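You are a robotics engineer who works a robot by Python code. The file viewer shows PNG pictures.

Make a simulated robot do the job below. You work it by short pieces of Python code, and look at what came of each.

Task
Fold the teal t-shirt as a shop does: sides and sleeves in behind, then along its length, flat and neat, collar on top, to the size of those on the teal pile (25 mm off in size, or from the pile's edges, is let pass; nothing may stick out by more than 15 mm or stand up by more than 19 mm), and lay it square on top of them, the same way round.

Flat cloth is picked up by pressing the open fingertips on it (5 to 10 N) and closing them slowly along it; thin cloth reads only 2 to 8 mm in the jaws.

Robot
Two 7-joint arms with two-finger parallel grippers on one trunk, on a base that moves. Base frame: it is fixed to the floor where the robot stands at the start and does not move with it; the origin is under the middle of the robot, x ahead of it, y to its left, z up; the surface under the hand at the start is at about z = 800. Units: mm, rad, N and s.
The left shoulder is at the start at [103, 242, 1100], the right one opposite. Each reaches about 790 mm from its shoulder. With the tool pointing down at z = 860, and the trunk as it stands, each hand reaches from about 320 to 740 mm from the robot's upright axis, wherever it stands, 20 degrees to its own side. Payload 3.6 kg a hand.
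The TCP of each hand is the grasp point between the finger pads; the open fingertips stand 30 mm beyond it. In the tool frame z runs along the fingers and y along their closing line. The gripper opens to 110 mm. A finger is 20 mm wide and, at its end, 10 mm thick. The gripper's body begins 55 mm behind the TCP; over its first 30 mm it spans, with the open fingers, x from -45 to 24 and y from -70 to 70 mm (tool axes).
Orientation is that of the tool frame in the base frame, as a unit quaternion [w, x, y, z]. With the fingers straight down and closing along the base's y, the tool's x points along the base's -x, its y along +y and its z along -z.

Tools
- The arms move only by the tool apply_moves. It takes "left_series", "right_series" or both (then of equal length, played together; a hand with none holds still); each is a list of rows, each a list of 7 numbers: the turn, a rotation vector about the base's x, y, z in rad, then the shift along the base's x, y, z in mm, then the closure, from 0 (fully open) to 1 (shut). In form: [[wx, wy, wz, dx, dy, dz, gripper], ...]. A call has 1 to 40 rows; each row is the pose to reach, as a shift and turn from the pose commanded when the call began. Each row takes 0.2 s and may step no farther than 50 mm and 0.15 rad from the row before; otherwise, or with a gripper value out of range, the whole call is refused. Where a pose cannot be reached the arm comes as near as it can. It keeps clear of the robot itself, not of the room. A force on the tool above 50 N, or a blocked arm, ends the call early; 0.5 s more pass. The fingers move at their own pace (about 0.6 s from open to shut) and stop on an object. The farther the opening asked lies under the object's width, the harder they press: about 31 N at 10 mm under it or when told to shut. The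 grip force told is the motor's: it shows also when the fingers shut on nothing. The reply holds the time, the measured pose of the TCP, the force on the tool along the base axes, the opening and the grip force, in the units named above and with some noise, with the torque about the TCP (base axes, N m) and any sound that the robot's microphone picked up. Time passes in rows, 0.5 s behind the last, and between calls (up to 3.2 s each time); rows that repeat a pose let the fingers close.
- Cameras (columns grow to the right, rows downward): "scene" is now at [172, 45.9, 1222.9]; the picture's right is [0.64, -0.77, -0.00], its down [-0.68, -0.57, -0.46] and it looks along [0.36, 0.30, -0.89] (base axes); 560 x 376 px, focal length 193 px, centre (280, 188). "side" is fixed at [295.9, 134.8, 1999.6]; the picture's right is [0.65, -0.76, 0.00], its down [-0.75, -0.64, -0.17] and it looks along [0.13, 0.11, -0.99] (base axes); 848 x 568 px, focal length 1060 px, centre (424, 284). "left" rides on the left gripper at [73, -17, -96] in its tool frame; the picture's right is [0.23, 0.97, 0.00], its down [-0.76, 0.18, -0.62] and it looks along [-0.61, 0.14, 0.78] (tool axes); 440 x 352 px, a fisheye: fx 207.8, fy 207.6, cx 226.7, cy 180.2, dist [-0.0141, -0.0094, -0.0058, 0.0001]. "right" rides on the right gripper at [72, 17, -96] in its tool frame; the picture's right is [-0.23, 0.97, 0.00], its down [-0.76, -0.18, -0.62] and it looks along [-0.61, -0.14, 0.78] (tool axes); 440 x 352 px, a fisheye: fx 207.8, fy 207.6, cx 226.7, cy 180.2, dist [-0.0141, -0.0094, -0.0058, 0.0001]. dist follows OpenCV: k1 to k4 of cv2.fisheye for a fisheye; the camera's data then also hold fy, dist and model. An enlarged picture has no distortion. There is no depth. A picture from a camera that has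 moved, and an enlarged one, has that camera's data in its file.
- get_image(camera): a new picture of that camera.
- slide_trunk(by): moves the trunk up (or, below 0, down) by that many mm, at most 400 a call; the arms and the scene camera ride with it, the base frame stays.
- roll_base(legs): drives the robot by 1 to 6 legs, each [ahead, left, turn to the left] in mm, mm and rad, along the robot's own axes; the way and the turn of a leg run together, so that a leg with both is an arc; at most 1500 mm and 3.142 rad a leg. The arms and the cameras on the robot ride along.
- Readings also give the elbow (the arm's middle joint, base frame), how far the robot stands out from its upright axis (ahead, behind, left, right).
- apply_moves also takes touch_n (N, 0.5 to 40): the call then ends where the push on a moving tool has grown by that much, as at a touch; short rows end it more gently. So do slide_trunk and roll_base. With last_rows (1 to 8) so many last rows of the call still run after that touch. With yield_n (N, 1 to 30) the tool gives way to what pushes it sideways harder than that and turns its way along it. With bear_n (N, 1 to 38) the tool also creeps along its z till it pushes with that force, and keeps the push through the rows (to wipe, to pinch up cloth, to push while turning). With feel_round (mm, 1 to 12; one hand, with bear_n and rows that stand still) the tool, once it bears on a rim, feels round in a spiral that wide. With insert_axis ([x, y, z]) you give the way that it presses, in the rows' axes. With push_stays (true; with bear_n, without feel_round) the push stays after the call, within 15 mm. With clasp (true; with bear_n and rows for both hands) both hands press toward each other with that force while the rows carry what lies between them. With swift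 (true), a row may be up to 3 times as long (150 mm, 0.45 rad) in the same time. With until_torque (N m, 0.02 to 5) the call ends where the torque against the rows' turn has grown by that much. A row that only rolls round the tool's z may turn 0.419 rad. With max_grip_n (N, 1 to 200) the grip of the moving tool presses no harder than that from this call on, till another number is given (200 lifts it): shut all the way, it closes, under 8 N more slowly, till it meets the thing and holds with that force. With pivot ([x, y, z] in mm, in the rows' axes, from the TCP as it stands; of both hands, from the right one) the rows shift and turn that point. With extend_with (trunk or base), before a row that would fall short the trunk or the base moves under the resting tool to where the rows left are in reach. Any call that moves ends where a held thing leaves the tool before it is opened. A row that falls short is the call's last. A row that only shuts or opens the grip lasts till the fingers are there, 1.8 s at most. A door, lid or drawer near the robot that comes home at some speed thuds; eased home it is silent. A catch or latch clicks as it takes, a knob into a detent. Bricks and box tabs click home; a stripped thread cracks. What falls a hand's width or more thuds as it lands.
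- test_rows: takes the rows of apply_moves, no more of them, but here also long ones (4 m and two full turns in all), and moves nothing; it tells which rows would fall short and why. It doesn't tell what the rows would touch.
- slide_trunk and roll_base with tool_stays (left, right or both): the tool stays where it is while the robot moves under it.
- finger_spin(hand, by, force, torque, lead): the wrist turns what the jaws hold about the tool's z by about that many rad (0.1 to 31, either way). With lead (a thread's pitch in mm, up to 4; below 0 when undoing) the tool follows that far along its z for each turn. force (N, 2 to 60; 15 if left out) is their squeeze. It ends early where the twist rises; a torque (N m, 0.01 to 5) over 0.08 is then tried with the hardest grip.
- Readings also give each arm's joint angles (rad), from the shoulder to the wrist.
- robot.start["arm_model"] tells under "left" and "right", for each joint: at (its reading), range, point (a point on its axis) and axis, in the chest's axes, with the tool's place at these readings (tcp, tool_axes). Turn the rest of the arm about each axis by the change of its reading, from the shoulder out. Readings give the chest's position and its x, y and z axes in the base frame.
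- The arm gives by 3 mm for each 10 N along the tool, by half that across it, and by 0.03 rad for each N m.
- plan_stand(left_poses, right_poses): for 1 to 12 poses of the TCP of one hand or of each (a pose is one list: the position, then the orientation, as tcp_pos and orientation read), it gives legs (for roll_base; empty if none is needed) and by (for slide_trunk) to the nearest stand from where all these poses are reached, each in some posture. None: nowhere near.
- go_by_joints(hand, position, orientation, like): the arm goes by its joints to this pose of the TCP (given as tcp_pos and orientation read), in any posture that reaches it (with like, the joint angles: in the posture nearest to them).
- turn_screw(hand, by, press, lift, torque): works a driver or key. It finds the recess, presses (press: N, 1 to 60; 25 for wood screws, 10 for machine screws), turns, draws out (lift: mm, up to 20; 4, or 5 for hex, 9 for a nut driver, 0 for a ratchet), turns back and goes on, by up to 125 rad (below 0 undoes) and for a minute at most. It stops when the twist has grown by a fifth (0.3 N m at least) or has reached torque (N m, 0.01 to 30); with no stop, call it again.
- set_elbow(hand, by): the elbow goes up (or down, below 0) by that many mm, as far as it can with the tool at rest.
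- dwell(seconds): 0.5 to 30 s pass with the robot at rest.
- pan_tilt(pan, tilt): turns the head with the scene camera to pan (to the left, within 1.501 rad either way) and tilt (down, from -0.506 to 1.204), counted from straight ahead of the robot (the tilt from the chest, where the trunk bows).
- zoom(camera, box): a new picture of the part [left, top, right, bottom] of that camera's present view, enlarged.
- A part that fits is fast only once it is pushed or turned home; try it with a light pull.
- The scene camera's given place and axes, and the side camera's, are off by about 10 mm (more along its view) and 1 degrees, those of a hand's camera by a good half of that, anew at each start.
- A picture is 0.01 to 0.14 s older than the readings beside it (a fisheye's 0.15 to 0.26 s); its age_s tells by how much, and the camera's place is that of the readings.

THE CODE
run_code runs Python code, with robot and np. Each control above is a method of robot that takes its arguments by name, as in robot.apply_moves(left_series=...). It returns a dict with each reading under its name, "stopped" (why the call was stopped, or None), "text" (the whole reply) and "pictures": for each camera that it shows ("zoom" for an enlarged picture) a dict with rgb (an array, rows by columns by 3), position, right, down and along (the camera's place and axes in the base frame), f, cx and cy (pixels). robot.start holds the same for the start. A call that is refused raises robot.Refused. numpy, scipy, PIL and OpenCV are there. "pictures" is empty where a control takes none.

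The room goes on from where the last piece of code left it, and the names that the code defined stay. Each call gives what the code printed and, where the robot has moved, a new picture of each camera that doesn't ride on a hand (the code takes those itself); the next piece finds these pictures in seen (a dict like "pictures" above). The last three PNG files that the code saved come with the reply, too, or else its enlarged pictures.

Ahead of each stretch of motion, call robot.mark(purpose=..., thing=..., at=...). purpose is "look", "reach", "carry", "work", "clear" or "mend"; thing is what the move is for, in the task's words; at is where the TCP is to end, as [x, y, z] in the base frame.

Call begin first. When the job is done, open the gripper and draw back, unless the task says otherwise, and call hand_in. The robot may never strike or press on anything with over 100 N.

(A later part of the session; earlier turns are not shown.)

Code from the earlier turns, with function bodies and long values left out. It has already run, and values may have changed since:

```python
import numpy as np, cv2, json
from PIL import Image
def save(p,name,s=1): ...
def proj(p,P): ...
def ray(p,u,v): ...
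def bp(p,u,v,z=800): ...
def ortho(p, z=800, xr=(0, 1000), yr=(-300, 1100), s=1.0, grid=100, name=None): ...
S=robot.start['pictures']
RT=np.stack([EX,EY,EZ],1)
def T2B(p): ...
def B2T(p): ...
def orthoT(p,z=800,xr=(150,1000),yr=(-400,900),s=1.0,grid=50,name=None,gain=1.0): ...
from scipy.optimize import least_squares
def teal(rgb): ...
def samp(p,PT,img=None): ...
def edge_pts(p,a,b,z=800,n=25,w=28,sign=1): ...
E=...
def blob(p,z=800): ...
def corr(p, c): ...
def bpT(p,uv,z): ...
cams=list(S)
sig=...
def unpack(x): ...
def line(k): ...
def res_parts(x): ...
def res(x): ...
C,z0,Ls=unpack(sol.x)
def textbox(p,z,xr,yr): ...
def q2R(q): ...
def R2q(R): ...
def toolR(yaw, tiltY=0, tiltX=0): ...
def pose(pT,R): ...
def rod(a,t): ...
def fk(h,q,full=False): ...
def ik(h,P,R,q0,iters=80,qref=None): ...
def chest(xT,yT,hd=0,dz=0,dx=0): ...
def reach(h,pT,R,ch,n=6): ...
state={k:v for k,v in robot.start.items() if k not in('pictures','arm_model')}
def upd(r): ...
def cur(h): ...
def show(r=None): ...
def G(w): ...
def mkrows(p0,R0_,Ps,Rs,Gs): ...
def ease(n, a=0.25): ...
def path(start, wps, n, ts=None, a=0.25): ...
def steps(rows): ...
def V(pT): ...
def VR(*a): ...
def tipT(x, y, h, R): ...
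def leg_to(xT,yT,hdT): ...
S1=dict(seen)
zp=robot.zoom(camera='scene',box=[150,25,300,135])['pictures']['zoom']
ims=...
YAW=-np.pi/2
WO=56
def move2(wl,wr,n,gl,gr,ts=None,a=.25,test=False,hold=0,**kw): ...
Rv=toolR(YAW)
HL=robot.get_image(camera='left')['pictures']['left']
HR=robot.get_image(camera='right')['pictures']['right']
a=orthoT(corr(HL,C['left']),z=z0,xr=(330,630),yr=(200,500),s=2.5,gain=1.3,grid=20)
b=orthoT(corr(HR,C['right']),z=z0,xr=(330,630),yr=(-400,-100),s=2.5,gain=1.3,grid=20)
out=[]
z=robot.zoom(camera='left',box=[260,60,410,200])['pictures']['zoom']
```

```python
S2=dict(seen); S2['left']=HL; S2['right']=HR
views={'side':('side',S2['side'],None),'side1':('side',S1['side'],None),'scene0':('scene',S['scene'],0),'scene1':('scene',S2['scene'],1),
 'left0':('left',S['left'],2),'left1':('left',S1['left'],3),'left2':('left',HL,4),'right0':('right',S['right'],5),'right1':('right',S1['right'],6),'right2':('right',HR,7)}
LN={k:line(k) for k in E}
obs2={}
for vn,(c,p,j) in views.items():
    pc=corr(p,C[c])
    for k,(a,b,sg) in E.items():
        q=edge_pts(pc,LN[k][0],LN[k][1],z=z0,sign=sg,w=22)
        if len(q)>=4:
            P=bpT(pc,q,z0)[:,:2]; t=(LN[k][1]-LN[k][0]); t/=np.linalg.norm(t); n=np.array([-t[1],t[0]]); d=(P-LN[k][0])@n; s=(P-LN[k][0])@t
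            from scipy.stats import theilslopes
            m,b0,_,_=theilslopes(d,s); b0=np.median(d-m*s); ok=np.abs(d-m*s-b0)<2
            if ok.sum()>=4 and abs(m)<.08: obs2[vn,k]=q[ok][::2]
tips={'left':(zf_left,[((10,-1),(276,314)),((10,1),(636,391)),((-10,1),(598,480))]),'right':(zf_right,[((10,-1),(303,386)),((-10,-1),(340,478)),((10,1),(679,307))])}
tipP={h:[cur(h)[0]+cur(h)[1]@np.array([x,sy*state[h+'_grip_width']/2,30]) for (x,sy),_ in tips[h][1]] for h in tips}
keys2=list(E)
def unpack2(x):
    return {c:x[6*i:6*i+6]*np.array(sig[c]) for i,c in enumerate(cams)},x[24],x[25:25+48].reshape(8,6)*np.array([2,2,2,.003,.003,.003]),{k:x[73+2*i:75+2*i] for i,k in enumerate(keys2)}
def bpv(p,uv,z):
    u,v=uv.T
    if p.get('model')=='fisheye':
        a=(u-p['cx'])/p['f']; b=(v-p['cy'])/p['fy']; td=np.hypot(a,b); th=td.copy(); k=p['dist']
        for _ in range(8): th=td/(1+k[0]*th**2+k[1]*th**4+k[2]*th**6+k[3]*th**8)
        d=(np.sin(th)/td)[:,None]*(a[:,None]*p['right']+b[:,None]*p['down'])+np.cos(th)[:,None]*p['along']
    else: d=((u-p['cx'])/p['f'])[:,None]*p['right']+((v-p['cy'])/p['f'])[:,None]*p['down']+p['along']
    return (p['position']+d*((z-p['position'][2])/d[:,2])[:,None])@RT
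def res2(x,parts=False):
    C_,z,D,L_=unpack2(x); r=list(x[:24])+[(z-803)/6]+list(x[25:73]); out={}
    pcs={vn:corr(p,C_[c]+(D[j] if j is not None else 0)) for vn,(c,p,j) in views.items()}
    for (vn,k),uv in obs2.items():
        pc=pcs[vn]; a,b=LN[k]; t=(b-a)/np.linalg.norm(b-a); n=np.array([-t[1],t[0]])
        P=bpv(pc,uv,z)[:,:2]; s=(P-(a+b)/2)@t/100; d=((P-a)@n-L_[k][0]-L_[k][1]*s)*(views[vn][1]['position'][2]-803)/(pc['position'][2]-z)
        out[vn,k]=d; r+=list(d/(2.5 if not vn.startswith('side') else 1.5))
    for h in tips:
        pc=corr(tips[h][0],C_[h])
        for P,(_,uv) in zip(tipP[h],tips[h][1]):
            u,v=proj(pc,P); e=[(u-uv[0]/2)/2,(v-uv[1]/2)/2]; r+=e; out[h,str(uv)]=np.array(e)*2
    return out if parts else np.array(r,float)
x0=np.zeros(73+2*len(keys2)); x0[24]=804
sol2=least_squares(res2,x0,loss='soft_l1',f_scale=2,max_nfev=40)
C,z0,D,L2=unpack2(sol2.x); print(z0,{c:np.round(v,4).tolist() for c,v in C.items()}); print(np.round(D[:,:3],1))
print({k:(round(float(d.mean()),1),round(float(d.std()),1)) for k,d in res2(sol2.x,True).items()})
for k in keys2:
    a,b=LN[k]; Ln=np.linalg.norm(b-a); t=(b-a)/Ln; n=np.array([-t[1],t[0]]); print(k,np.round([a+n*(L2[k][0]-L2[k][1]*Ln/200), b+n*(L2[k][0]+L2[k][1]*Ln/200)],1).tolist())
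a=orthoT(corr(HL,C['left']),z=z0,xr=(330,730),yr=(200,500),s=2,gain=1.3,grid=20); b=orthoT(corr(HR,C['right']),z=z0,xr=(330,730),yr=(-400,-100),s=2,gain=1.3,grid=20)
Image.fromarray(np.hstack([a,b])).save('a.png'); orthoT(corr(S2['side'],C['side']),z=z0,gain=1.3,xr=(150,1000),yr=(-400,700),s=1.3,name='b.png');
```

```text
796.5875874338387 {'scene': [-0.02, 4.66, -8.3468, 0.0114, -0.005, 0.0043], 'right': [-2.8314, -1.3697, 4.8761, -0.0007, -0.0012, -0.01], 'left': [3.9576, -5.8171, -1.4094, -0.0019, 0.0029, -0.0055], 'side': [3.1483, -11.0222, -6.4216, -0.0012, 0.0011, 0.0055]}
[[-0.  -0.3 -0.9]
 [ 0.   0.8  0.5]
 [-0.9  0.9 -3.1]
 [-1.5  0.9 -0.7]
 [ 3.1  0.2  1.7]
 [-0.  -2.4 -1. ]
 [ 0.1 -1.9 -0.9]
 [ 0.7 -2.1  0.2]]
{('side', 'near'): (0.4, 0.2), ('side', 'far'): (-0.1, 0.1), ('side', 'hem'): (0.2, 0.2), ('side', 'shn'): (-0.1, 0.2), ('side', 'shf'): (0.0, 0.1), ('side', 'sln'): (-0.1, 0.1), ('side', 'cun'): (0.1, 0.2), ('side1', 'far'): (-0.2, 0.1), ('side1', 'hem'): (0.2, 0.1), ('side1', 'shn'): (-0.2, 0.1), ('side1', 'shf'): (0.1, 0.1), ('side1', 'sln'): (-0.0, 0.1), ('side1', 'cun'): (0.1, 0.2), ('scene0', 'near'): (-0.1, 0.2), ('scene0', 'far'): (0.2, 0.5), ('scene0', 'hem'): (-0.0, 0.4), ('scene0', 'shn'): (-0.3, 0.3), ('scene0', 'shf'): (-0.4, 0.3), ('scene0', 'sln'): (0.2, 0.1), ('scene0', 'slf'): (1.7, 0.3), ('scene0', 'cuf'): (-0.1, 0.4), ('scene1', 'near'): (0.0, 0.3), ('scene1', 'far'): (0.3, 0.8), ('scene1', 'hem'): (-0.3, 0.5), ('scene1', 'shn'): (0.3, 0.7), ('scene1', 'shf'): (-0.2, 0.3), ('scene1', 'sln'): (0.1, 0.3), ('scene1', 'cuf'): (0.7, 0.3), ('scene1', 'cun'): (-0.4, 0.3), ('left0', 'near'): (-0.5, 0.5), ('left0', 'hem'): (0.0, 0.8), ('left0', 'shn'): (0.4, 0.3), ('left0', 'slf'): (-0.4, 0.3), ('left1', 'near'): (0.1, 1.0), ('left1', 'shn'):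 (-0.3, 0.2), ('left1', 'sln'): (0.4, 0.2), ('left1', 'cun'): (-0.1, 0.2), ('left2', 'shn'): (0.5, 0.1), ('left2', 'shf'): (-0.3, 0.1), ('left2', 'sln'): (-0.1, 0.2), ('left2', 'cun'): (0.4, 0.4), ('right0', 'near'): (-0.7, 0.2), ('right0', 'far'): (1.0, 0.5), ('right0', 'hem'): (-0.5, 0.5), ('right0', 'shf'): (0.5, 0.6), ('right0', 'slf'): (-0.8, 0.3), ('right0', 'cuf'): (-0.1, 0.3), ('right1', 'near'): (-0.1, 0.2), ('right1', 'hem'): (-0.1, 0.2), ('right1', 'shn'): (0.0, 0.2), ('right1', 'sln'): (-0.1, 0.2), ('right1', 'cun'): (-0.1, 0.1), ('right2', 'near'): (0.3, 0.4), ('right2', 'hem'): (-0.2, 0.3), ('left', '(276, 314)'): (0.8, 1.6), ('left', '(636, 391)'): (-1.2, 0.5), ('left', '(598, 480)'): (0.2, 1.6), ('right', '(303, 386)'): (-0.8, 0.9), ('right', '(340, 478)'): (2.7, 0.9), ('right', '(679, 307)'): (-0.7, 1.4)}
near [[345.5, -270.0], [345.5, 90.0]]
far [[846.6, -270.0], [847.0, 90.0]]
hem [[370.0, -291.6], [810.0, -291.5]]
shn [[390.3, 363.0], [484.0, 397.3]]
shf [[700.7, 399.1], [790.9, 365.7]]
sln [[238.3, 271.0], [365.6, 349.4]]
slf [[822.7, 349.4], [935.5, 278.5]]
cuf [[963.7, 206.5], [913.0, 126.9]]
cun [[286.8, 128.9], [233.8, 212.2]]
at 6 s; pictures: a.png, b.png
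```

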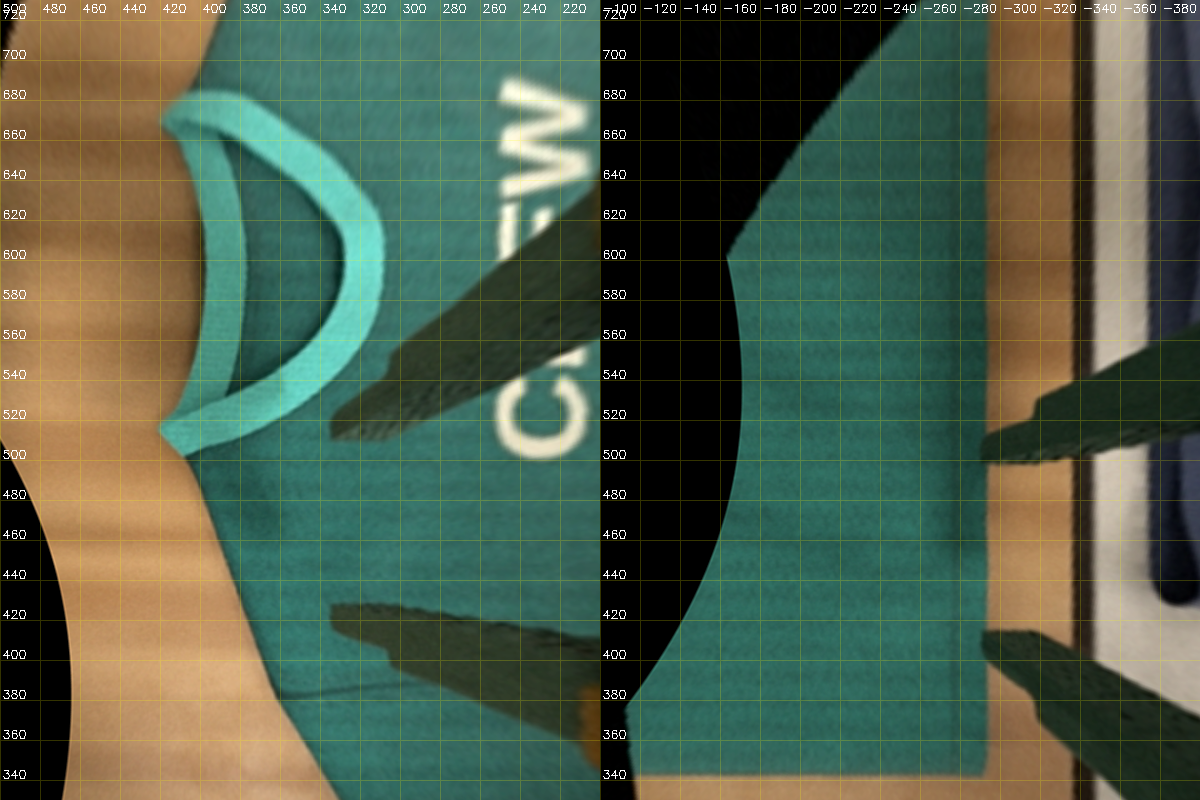

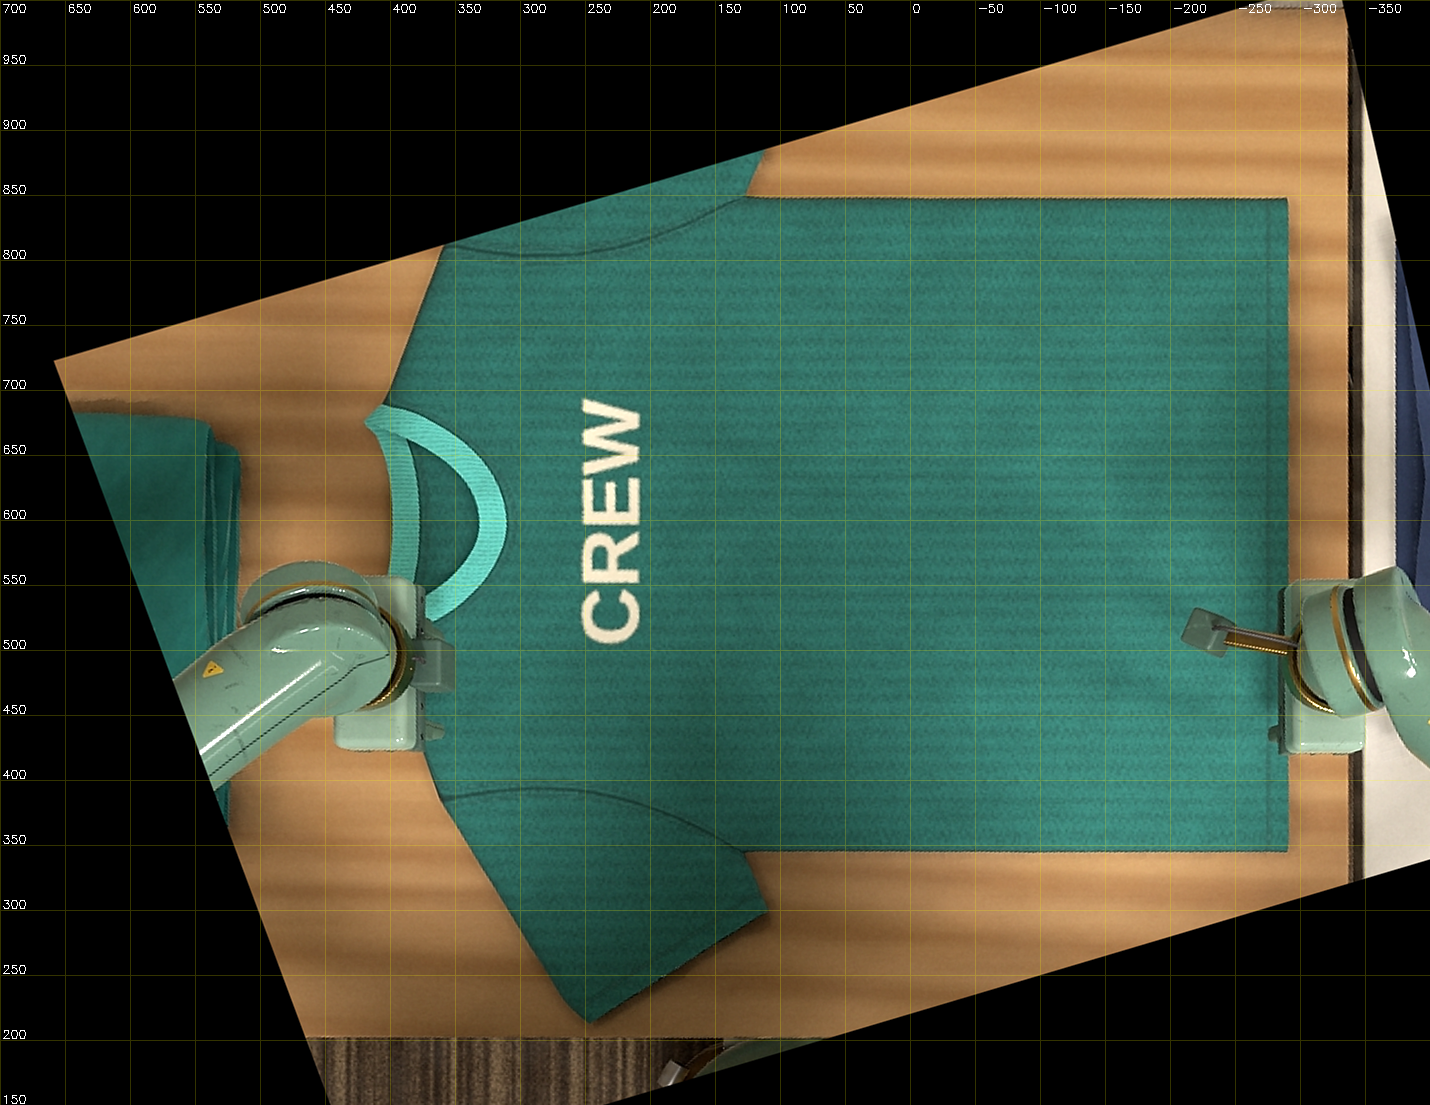

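```python
r=move2([((458,362,838),Rv,G(WO))],[((458,-276,838),Rv,G(WO))],4,G(WO),G(WO))
still=[[0,0,0,0,0,0,G(WO)]]*4
r=robot.apply_moves(left_series=still,right_series=still,bear_n=7); show(r); print(r['text'][:400])
def hands(name='h.png',gain=1.5):
    global HL,HR
    HL=robot.get_image(camera='left')['pictures']['left']; HR=robot.get_image(camera='right')['pictures']['right']
    Image.fromarray(np.clip(np.hstack([HL['rgb'],HR['rgb']])*gain,0,255).astype(np.uint8)).resize((1760,704),Image.LANCZOS).save(name)
hands()
```

```text
left max step (np.float64(13.1), np.float64(0.001))
right max step (np.float64(12.9), np.float64(0.001))
stopped: None
left T [456.8 362.1 838.3] z-axis [ 0. -0. -1.] y-axis [ 1. -0.  0.] F(T) [-0.3 -0.4  0.1] w 56.2 gf 0.0 q [-0.94, 2.24, 0.77, 1.8, 2.07, -1.24, -0.47]
right T [ 457.4 -276.   838.3] z-axis [ 0.  0. -1.] y-axis [ 1.   -0.01  0.  ] F(T) [0.  0.1 0. ] w 56.6 gf 0.0 q [1.91, 1.01, -1.96, 1.81, -2.02, 1.51, -1.22]
base [-62.0, 17.9, 0.408] chest [14.0, 51.5, 1107.6] t 8.1
stopped: None
left T [457.1 362.5 829.6] z-axis [ 0. -0. -1.] y-axis [ 1. -0.  0.] F(T) [-0.8 -0.3  2.5] w 56.2 gf 0.0 q [-0.96, 2.25, 0.77, 1.79, 2.05, -1.22, -0.48]
right T [ 457.8 -275.7  831.9] z-axis [ 0.  0. -1.] y-axis [ 1.   -0.01  0.  ] F(T) [ 0.4 -1.3  8.1] w 55.8 gf 0.0 q [1.9, 1.0, -1.96, 1.8, -2.03, 1.5, -1.22]
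base [-62.0, 17.9, 0.408] chest [13.4, 51.6, 1107.7] t 9.6
clock: 9.6
left_tcp_pos: [276.4, 513.7, 829.6]
left_orientation: [0.002, 0.551, 0.835, 0.0]
left_ft_force: [-0.6, -0.6, 2.5]
left_mean force: [-0.32, -0.27, 1.03]
left_wrist_torque: [0.0, -0.03, 0.01]
left_grip_width: 56.2
left_finger_force: 0.0
left_joint angles: [-0.962, 2.246, 0.77, 1.792, 2.051, -1.22, -0.476]
left_elbow: [31.0, 574.2, 1162.1]
right_tcp_pos: [529.5, -72.1, 831.9]
right_orienta
at 10 s; pictures: scene, side, h.png
```

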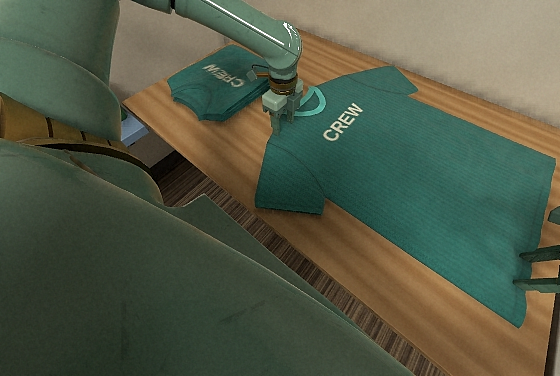

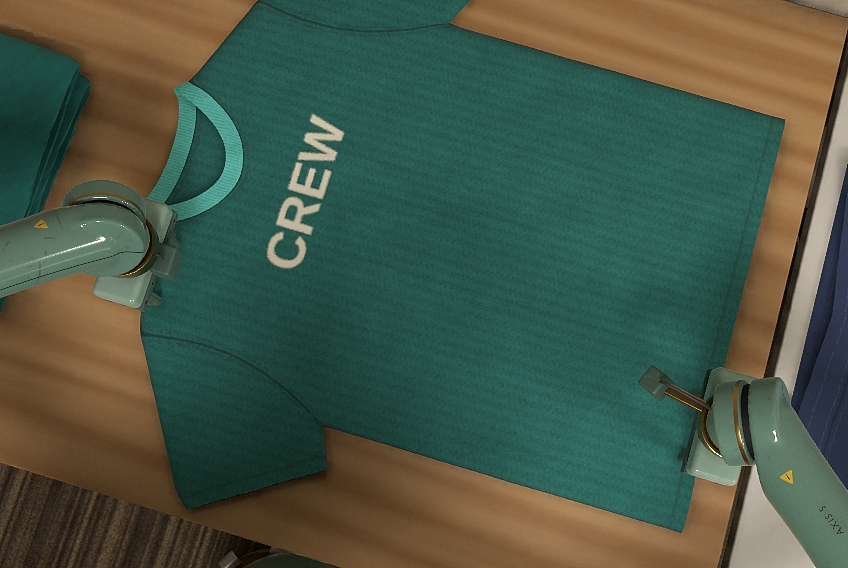

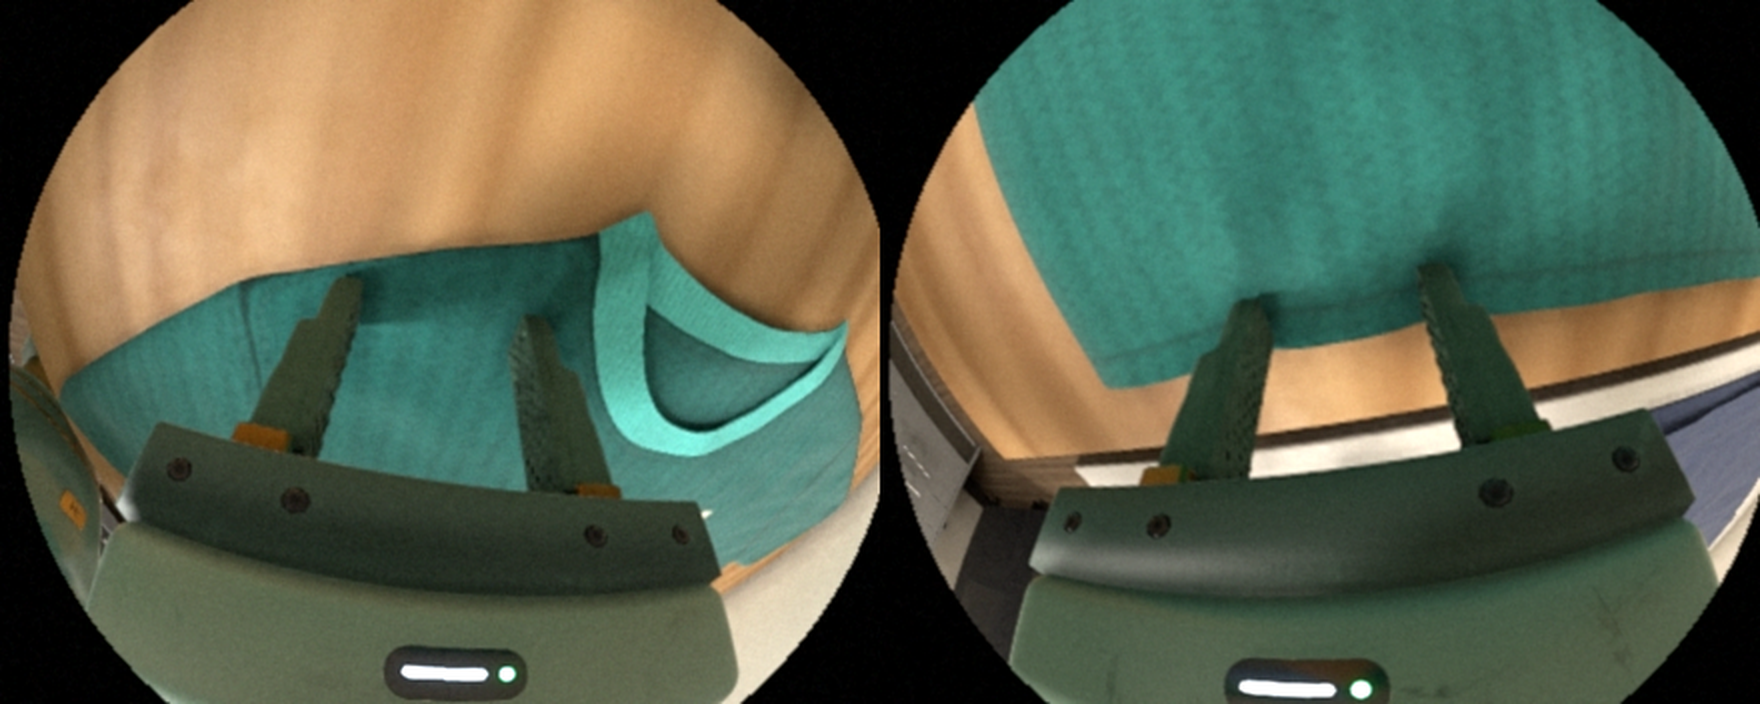

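```python
robot.mark(purpose='work',thing='teal t-shirt: pinch the near fold line',at=[float(v) for v in cur('left')[0]])
ws=[56,56,56,51,46,41,36,31,26,21,16,11,6,0,0]
rows=[[0,0,0,0,0,0,G(w)] for w in ws]
r=robot.apply_moves(left_series=rows,right_series=rows,bear_n=7); show(r)
hands()
z=robot.zoom(camera='scene',box=[440,200,560,340])['pictures']['zoom']; save(z,'b.png',2)
z=robot.zoom(camera='scene',box=[230,80,350,180])['pictures']['zoom']; save(z,'c.png',2)
```

```text
stopped: None
left T [457.5 362.4 829.3] z-axis [ 0.   -0.01 -1.  ] y-axis [1. 0. 0.] F(T) [-0.2 -1.4  7.3] w 3.5 gf 31.2 q [-0.96, 2.25, 0.76, 1.79, 2.05, -1.21, -0.48]
right T [ 457.8 -276.   831.9] z-axis [ 0.01 -0.   -1.  ] y-axis [ 1.   -0.    0.01] F(T) [1.7 0.1 7.2] w 5.5 gf 5.7 q [1.89, 1.01, -1.96, 1.8, -2.03, 1.49, -1.21]
base [-62.0, 17.9, 0.408] chest [13.3, 51.3, 1107.7] t 24.8
at 25 s; pictures: scene, side, h.png, b.png, c.png
```

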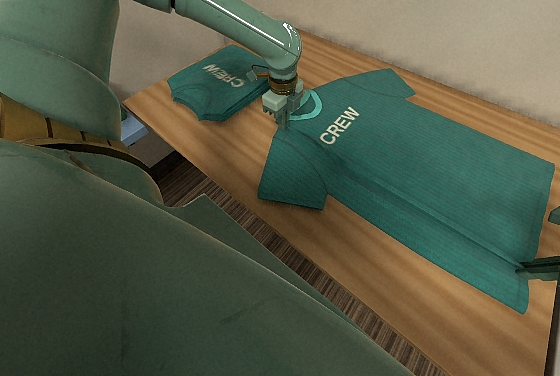

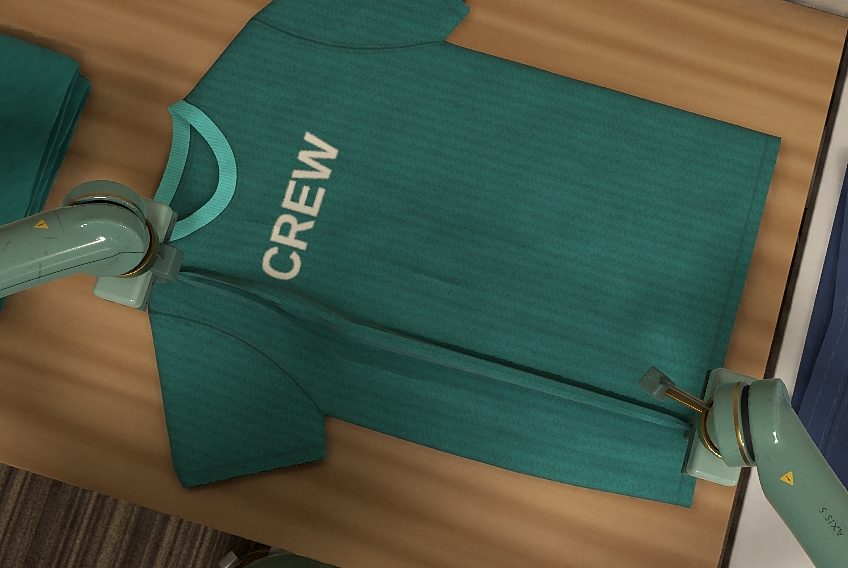

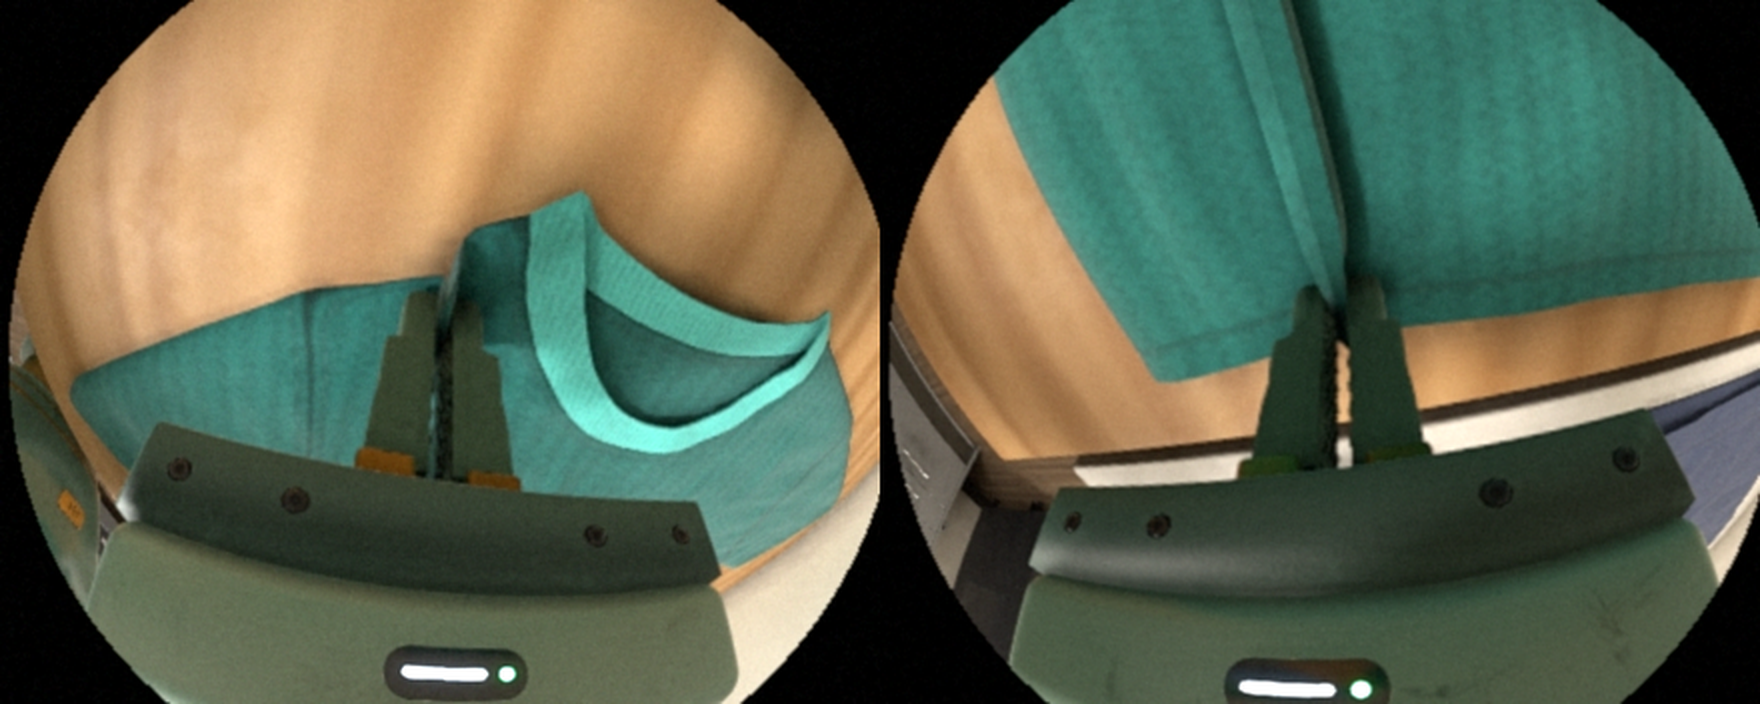

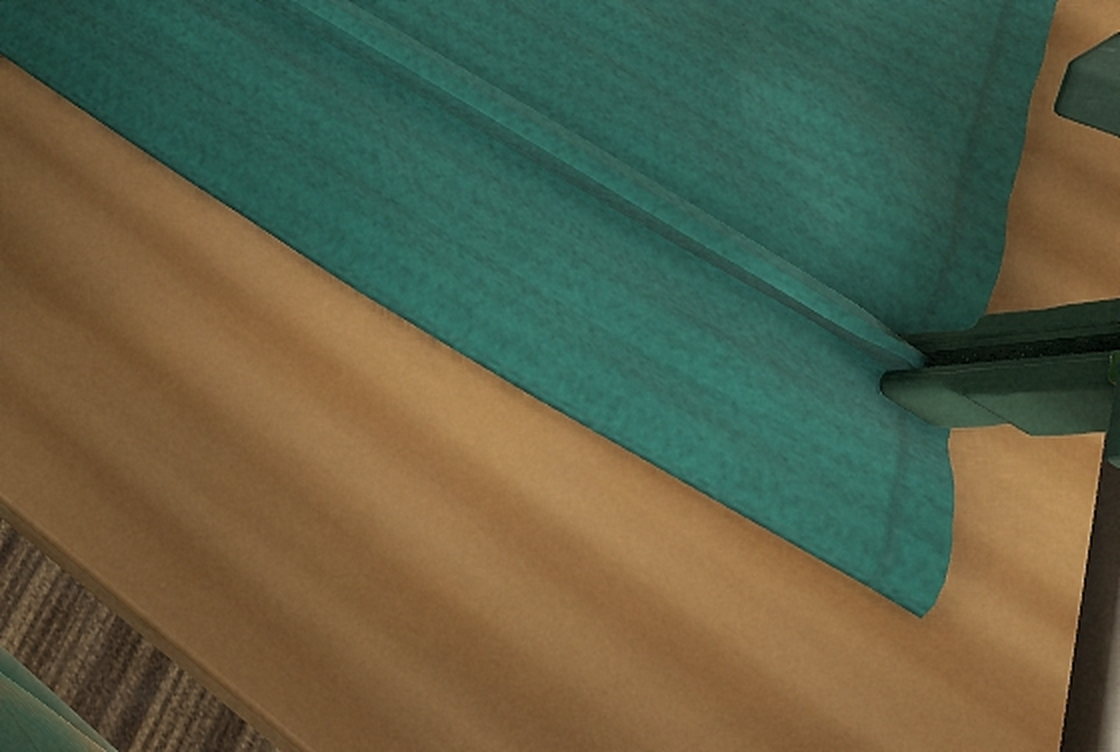

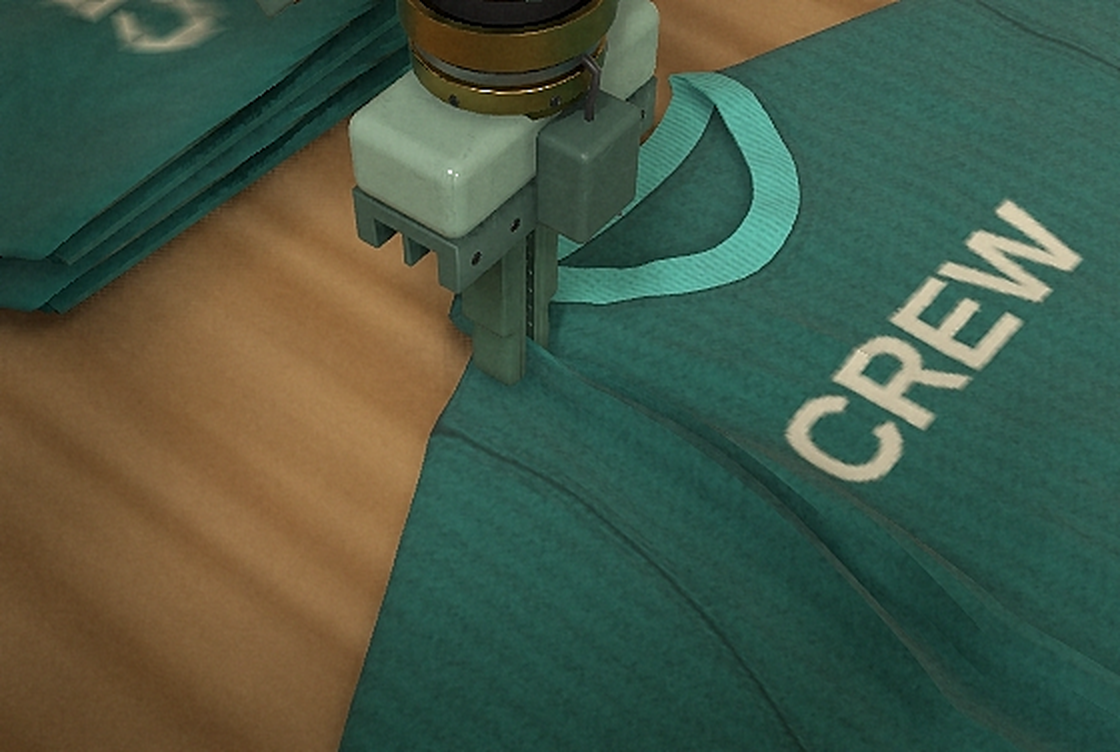

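```python
rows=[[0,0,0,0,0,1.5,1.0],[0,0,0,0,0,2.0,1.0]]
r=robot.apply_moves(left_series=rows,right_series=rows); show(r)
hands()
orthoT(corr(robot.get_image(camera='side')['pictures']['side'],C['side']),z=801,gain=1.3,xr=(150,1000),yr=(-400,700),s=1.3,name='b.png');
```

```text
stopped: None
left T [457.5 362.2 829.6] z-axis [ 0. -0. -1.] y-axis [1. 0. 0.] F(T) [-0.9 -0.5  3.5] w 3.5 gf 30.9 q [-0.96, 2.25, 0.76, 1.79, 2.05, -1.21, -0.48]
right T [ 457.5 -275.8  832.3] z-axis [ 0.01  0.   -1.  ] y-axis [ 1.   -0.    0.01] F(T) [1.1 0.2 2.9] w 5.5 gf 4.9 q [1.9, 1.01, -1.96, 1.8, -2.03, 1.5, -1.22]
base [-62.0, 17.9, 0.408] chest [13.7, 51.7, 1107.5] t 25.6
at 26 s; pictures: scene, side, h.png, b.png
```

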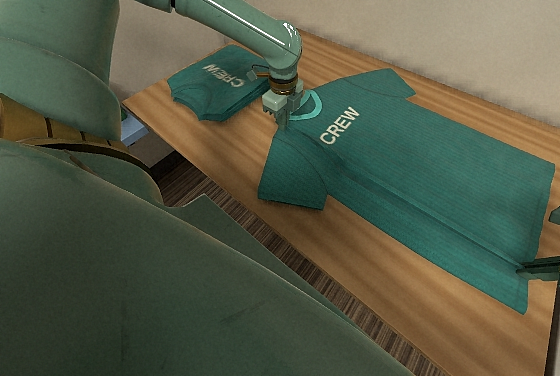

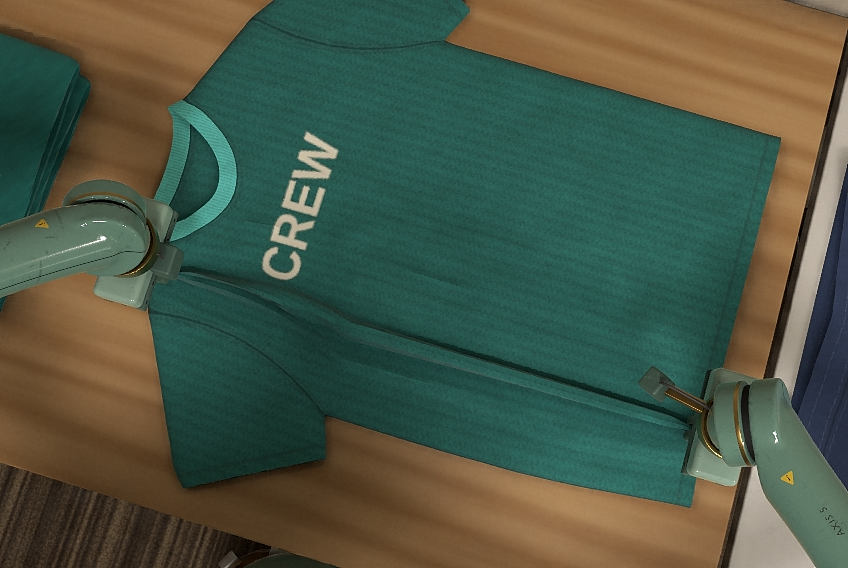

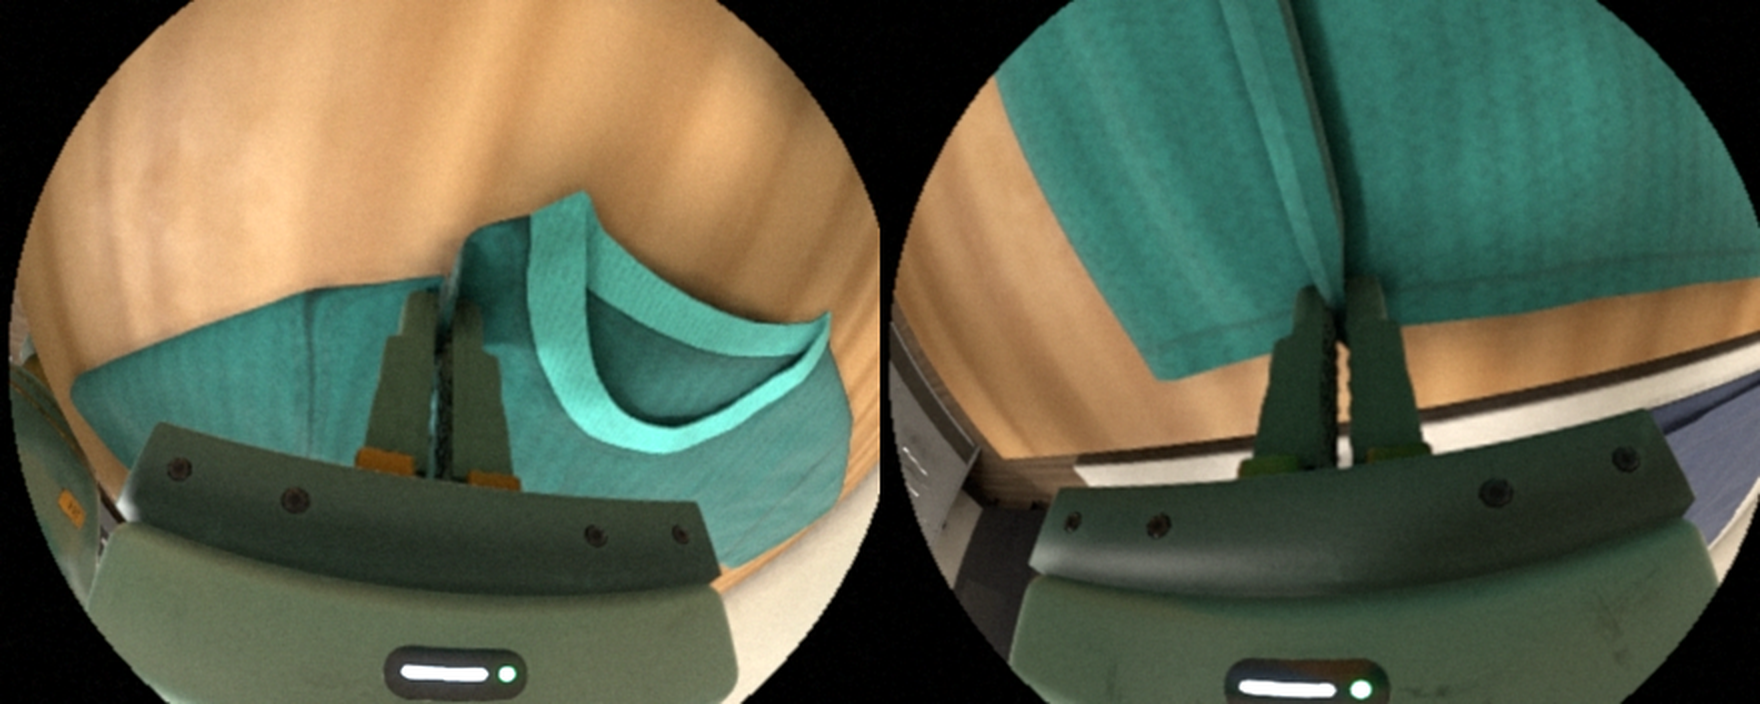

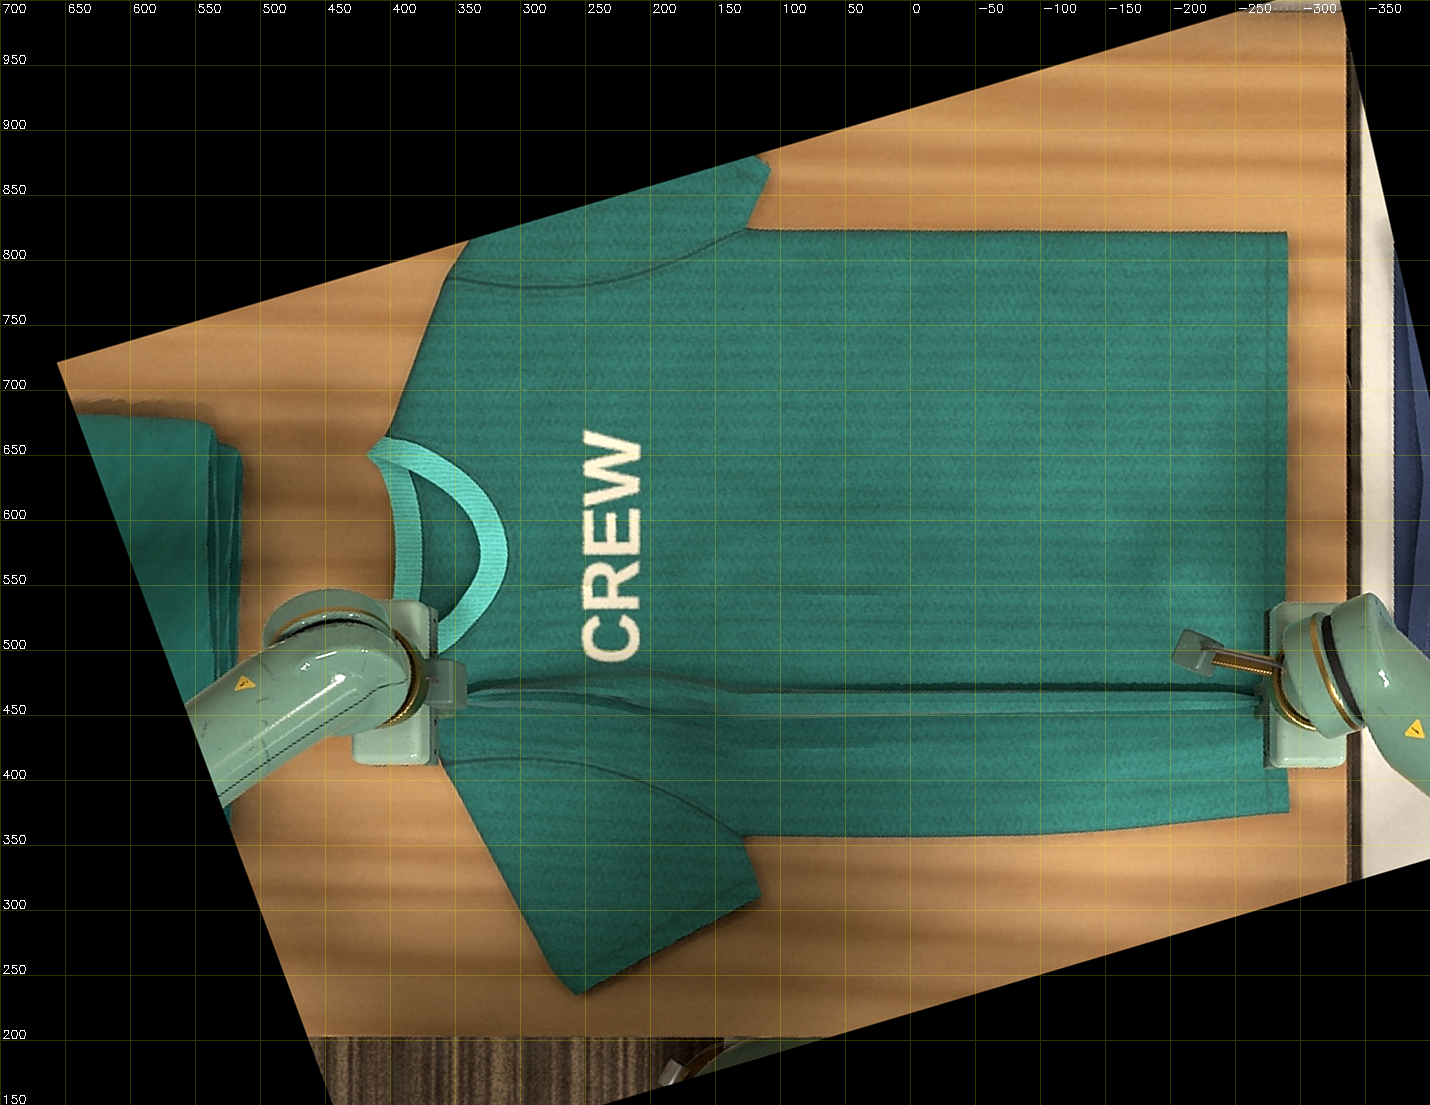

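```python
robot.mark(purpose='mend',thing='teal t-shirt: firm up the right pinch at the hem',at=[float(v) for v in cur('right')[0]])
rows=[[0,0,0,0,0,0,g] for g in (G(14),1.0,1.0)]
r=robot.apply_moves(right_series=rows,bear_n=6); show(r)
hands()
```

```text
stopped: None
left T [457.4 362.2 829.6] z-axis [ 0. -0. -1.] y-axis [1. 0. 0.] F(T) [-0.7 -0.7  3.3] w 3.5 gf 31.0 q [-0.96, 2.25, 0.76, 1.79, 2.05, -1.21, -0.48]
right T [ 457.7 -275.9  831.9] z-axis [ 0.01  0.   -1.  ] y-axis [ 1.   -0.    0.01] F(T) [0.4 1.2 7.7] w 4.3 gf 10.6 q [1.89, 1.01, -1.95, 1.8, -2.03, 1.49, -1.22]
base [-62.0, 17.9, 0.408] chest [13.4, 51.7, 1107.7] t 36.1
at 36 s; pictures: scene, side, h.png
```

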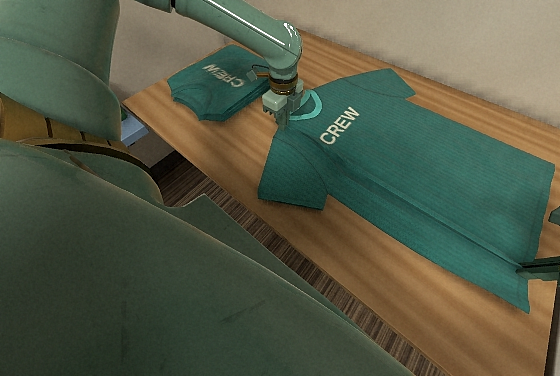

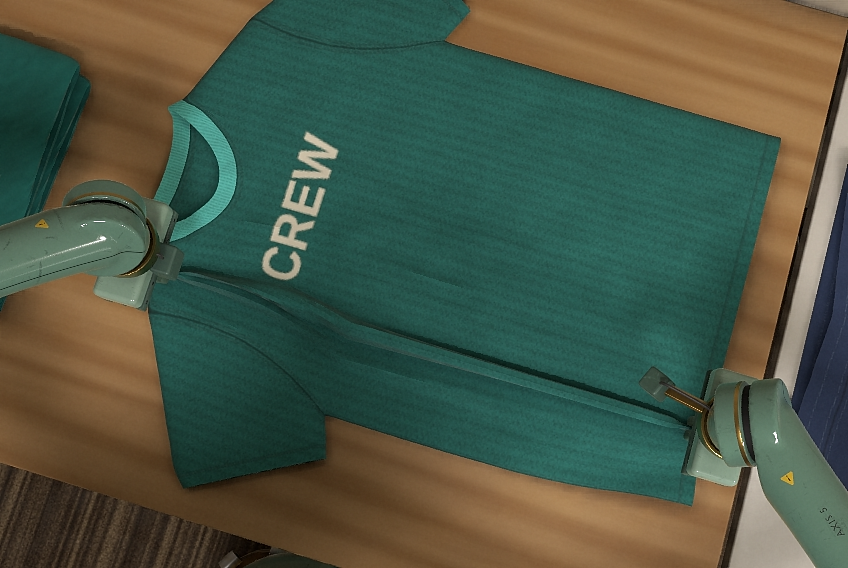

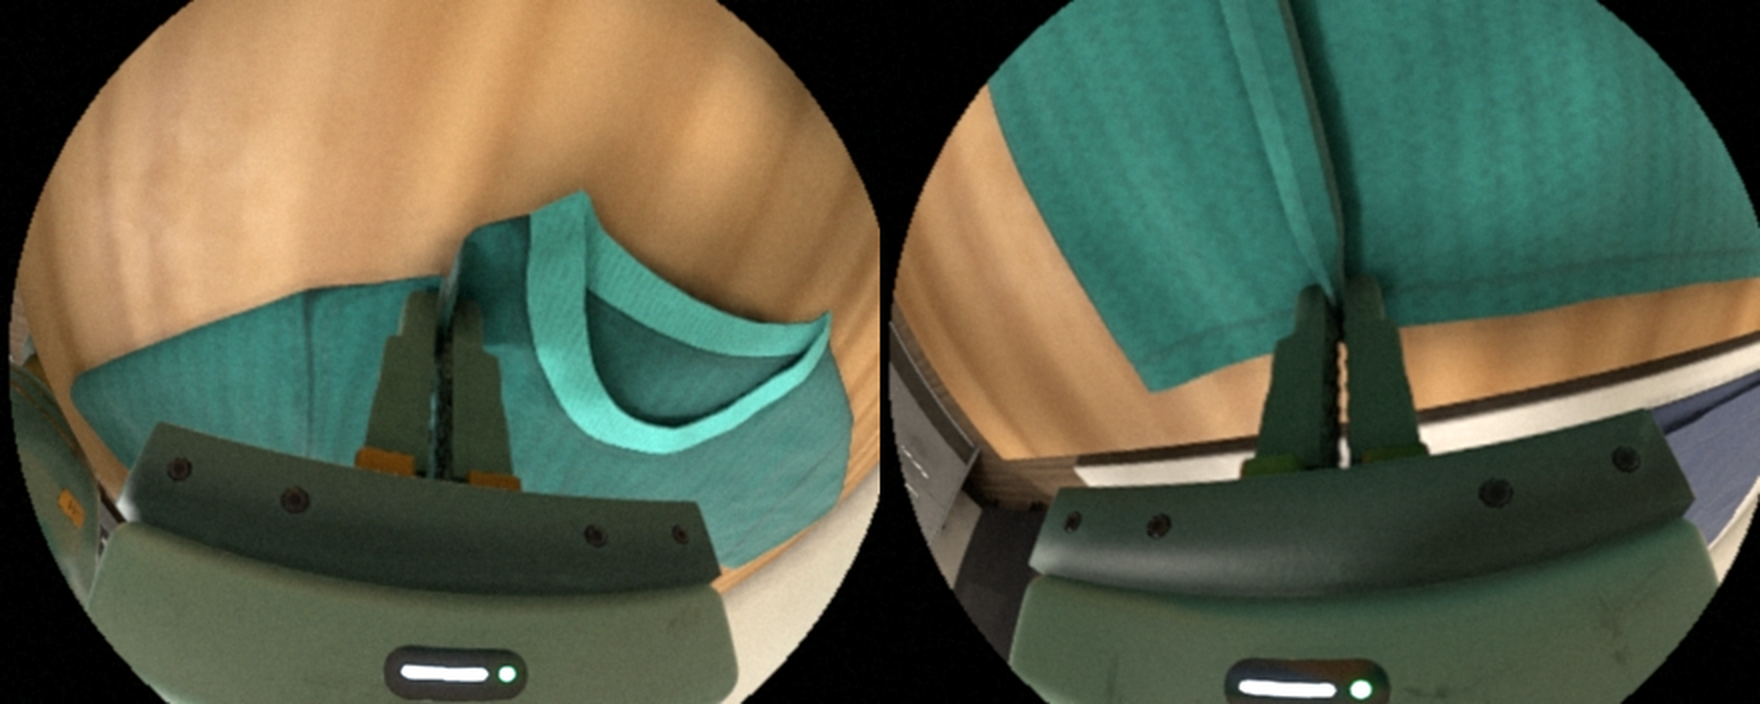

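```python
ZT=801.
robot.mark(purpose='work',thing='teal t-shirt: lift it by the near fold line to fold sides and sleeves in behind',at=[float(v) for v in T2B(tipT(410,362,540,toolR(YAW,-.95)))])
upd(robot.pan_tilt(pan=0.0,tilt=0.6))
YL,YR=363.,-277.
def both(w,n,g0=1.0,**kw):
    wl=[(tipT(x,YL,h,toolR(YAW,t)),toolR(YAW,t),g) for x,h,t,g in w]; wr=[(tipT(x,YR,h,toolR(YAW,t)),toolR(YAW,t),g) for x,h,t,g in w]
    return move2(wl,wr,n,g0,g0,**kw)
r=both([(458,130,-.2,1)],9)
hands(); save(robot.get_image(camera='scene')['pictures']['scene'],'s.png',2.5)
```

```text
left max step (np.float64(17.7), np.float64(0.027))
right max step (np.float64(17.4), np.float64(0.026))
stopped: None
left T [451.3 362.9 959.4] z-axis [ 0.2  -0.   -0.98] y-axis [ 0.98 -0.    0.2 ] F(T) [-0.6 -1.2 -0.5] w 3.5 gf 31.1 q [-0.56, 2.11, 0.75, 2.01, 2.11, -1.39, -0.35]
right T [ 452.2 -276.6  957.5] z-axis [ 0.19 -0.   -0.98] y-axis [ 0.98 -0.    0.19] F(T) [ 0.1  0.6 -0.5] w 4.3 gf 10.9 q [2.16, 1.14, -1.86, 2.01, -2.09, 1.7, -1.23]
base [-62.0, 17.9, 0.408] chest [15.0, 52.2, 1104.9] t 39.8
at 40 s; pictures: scene, side, h.png, s.png
```

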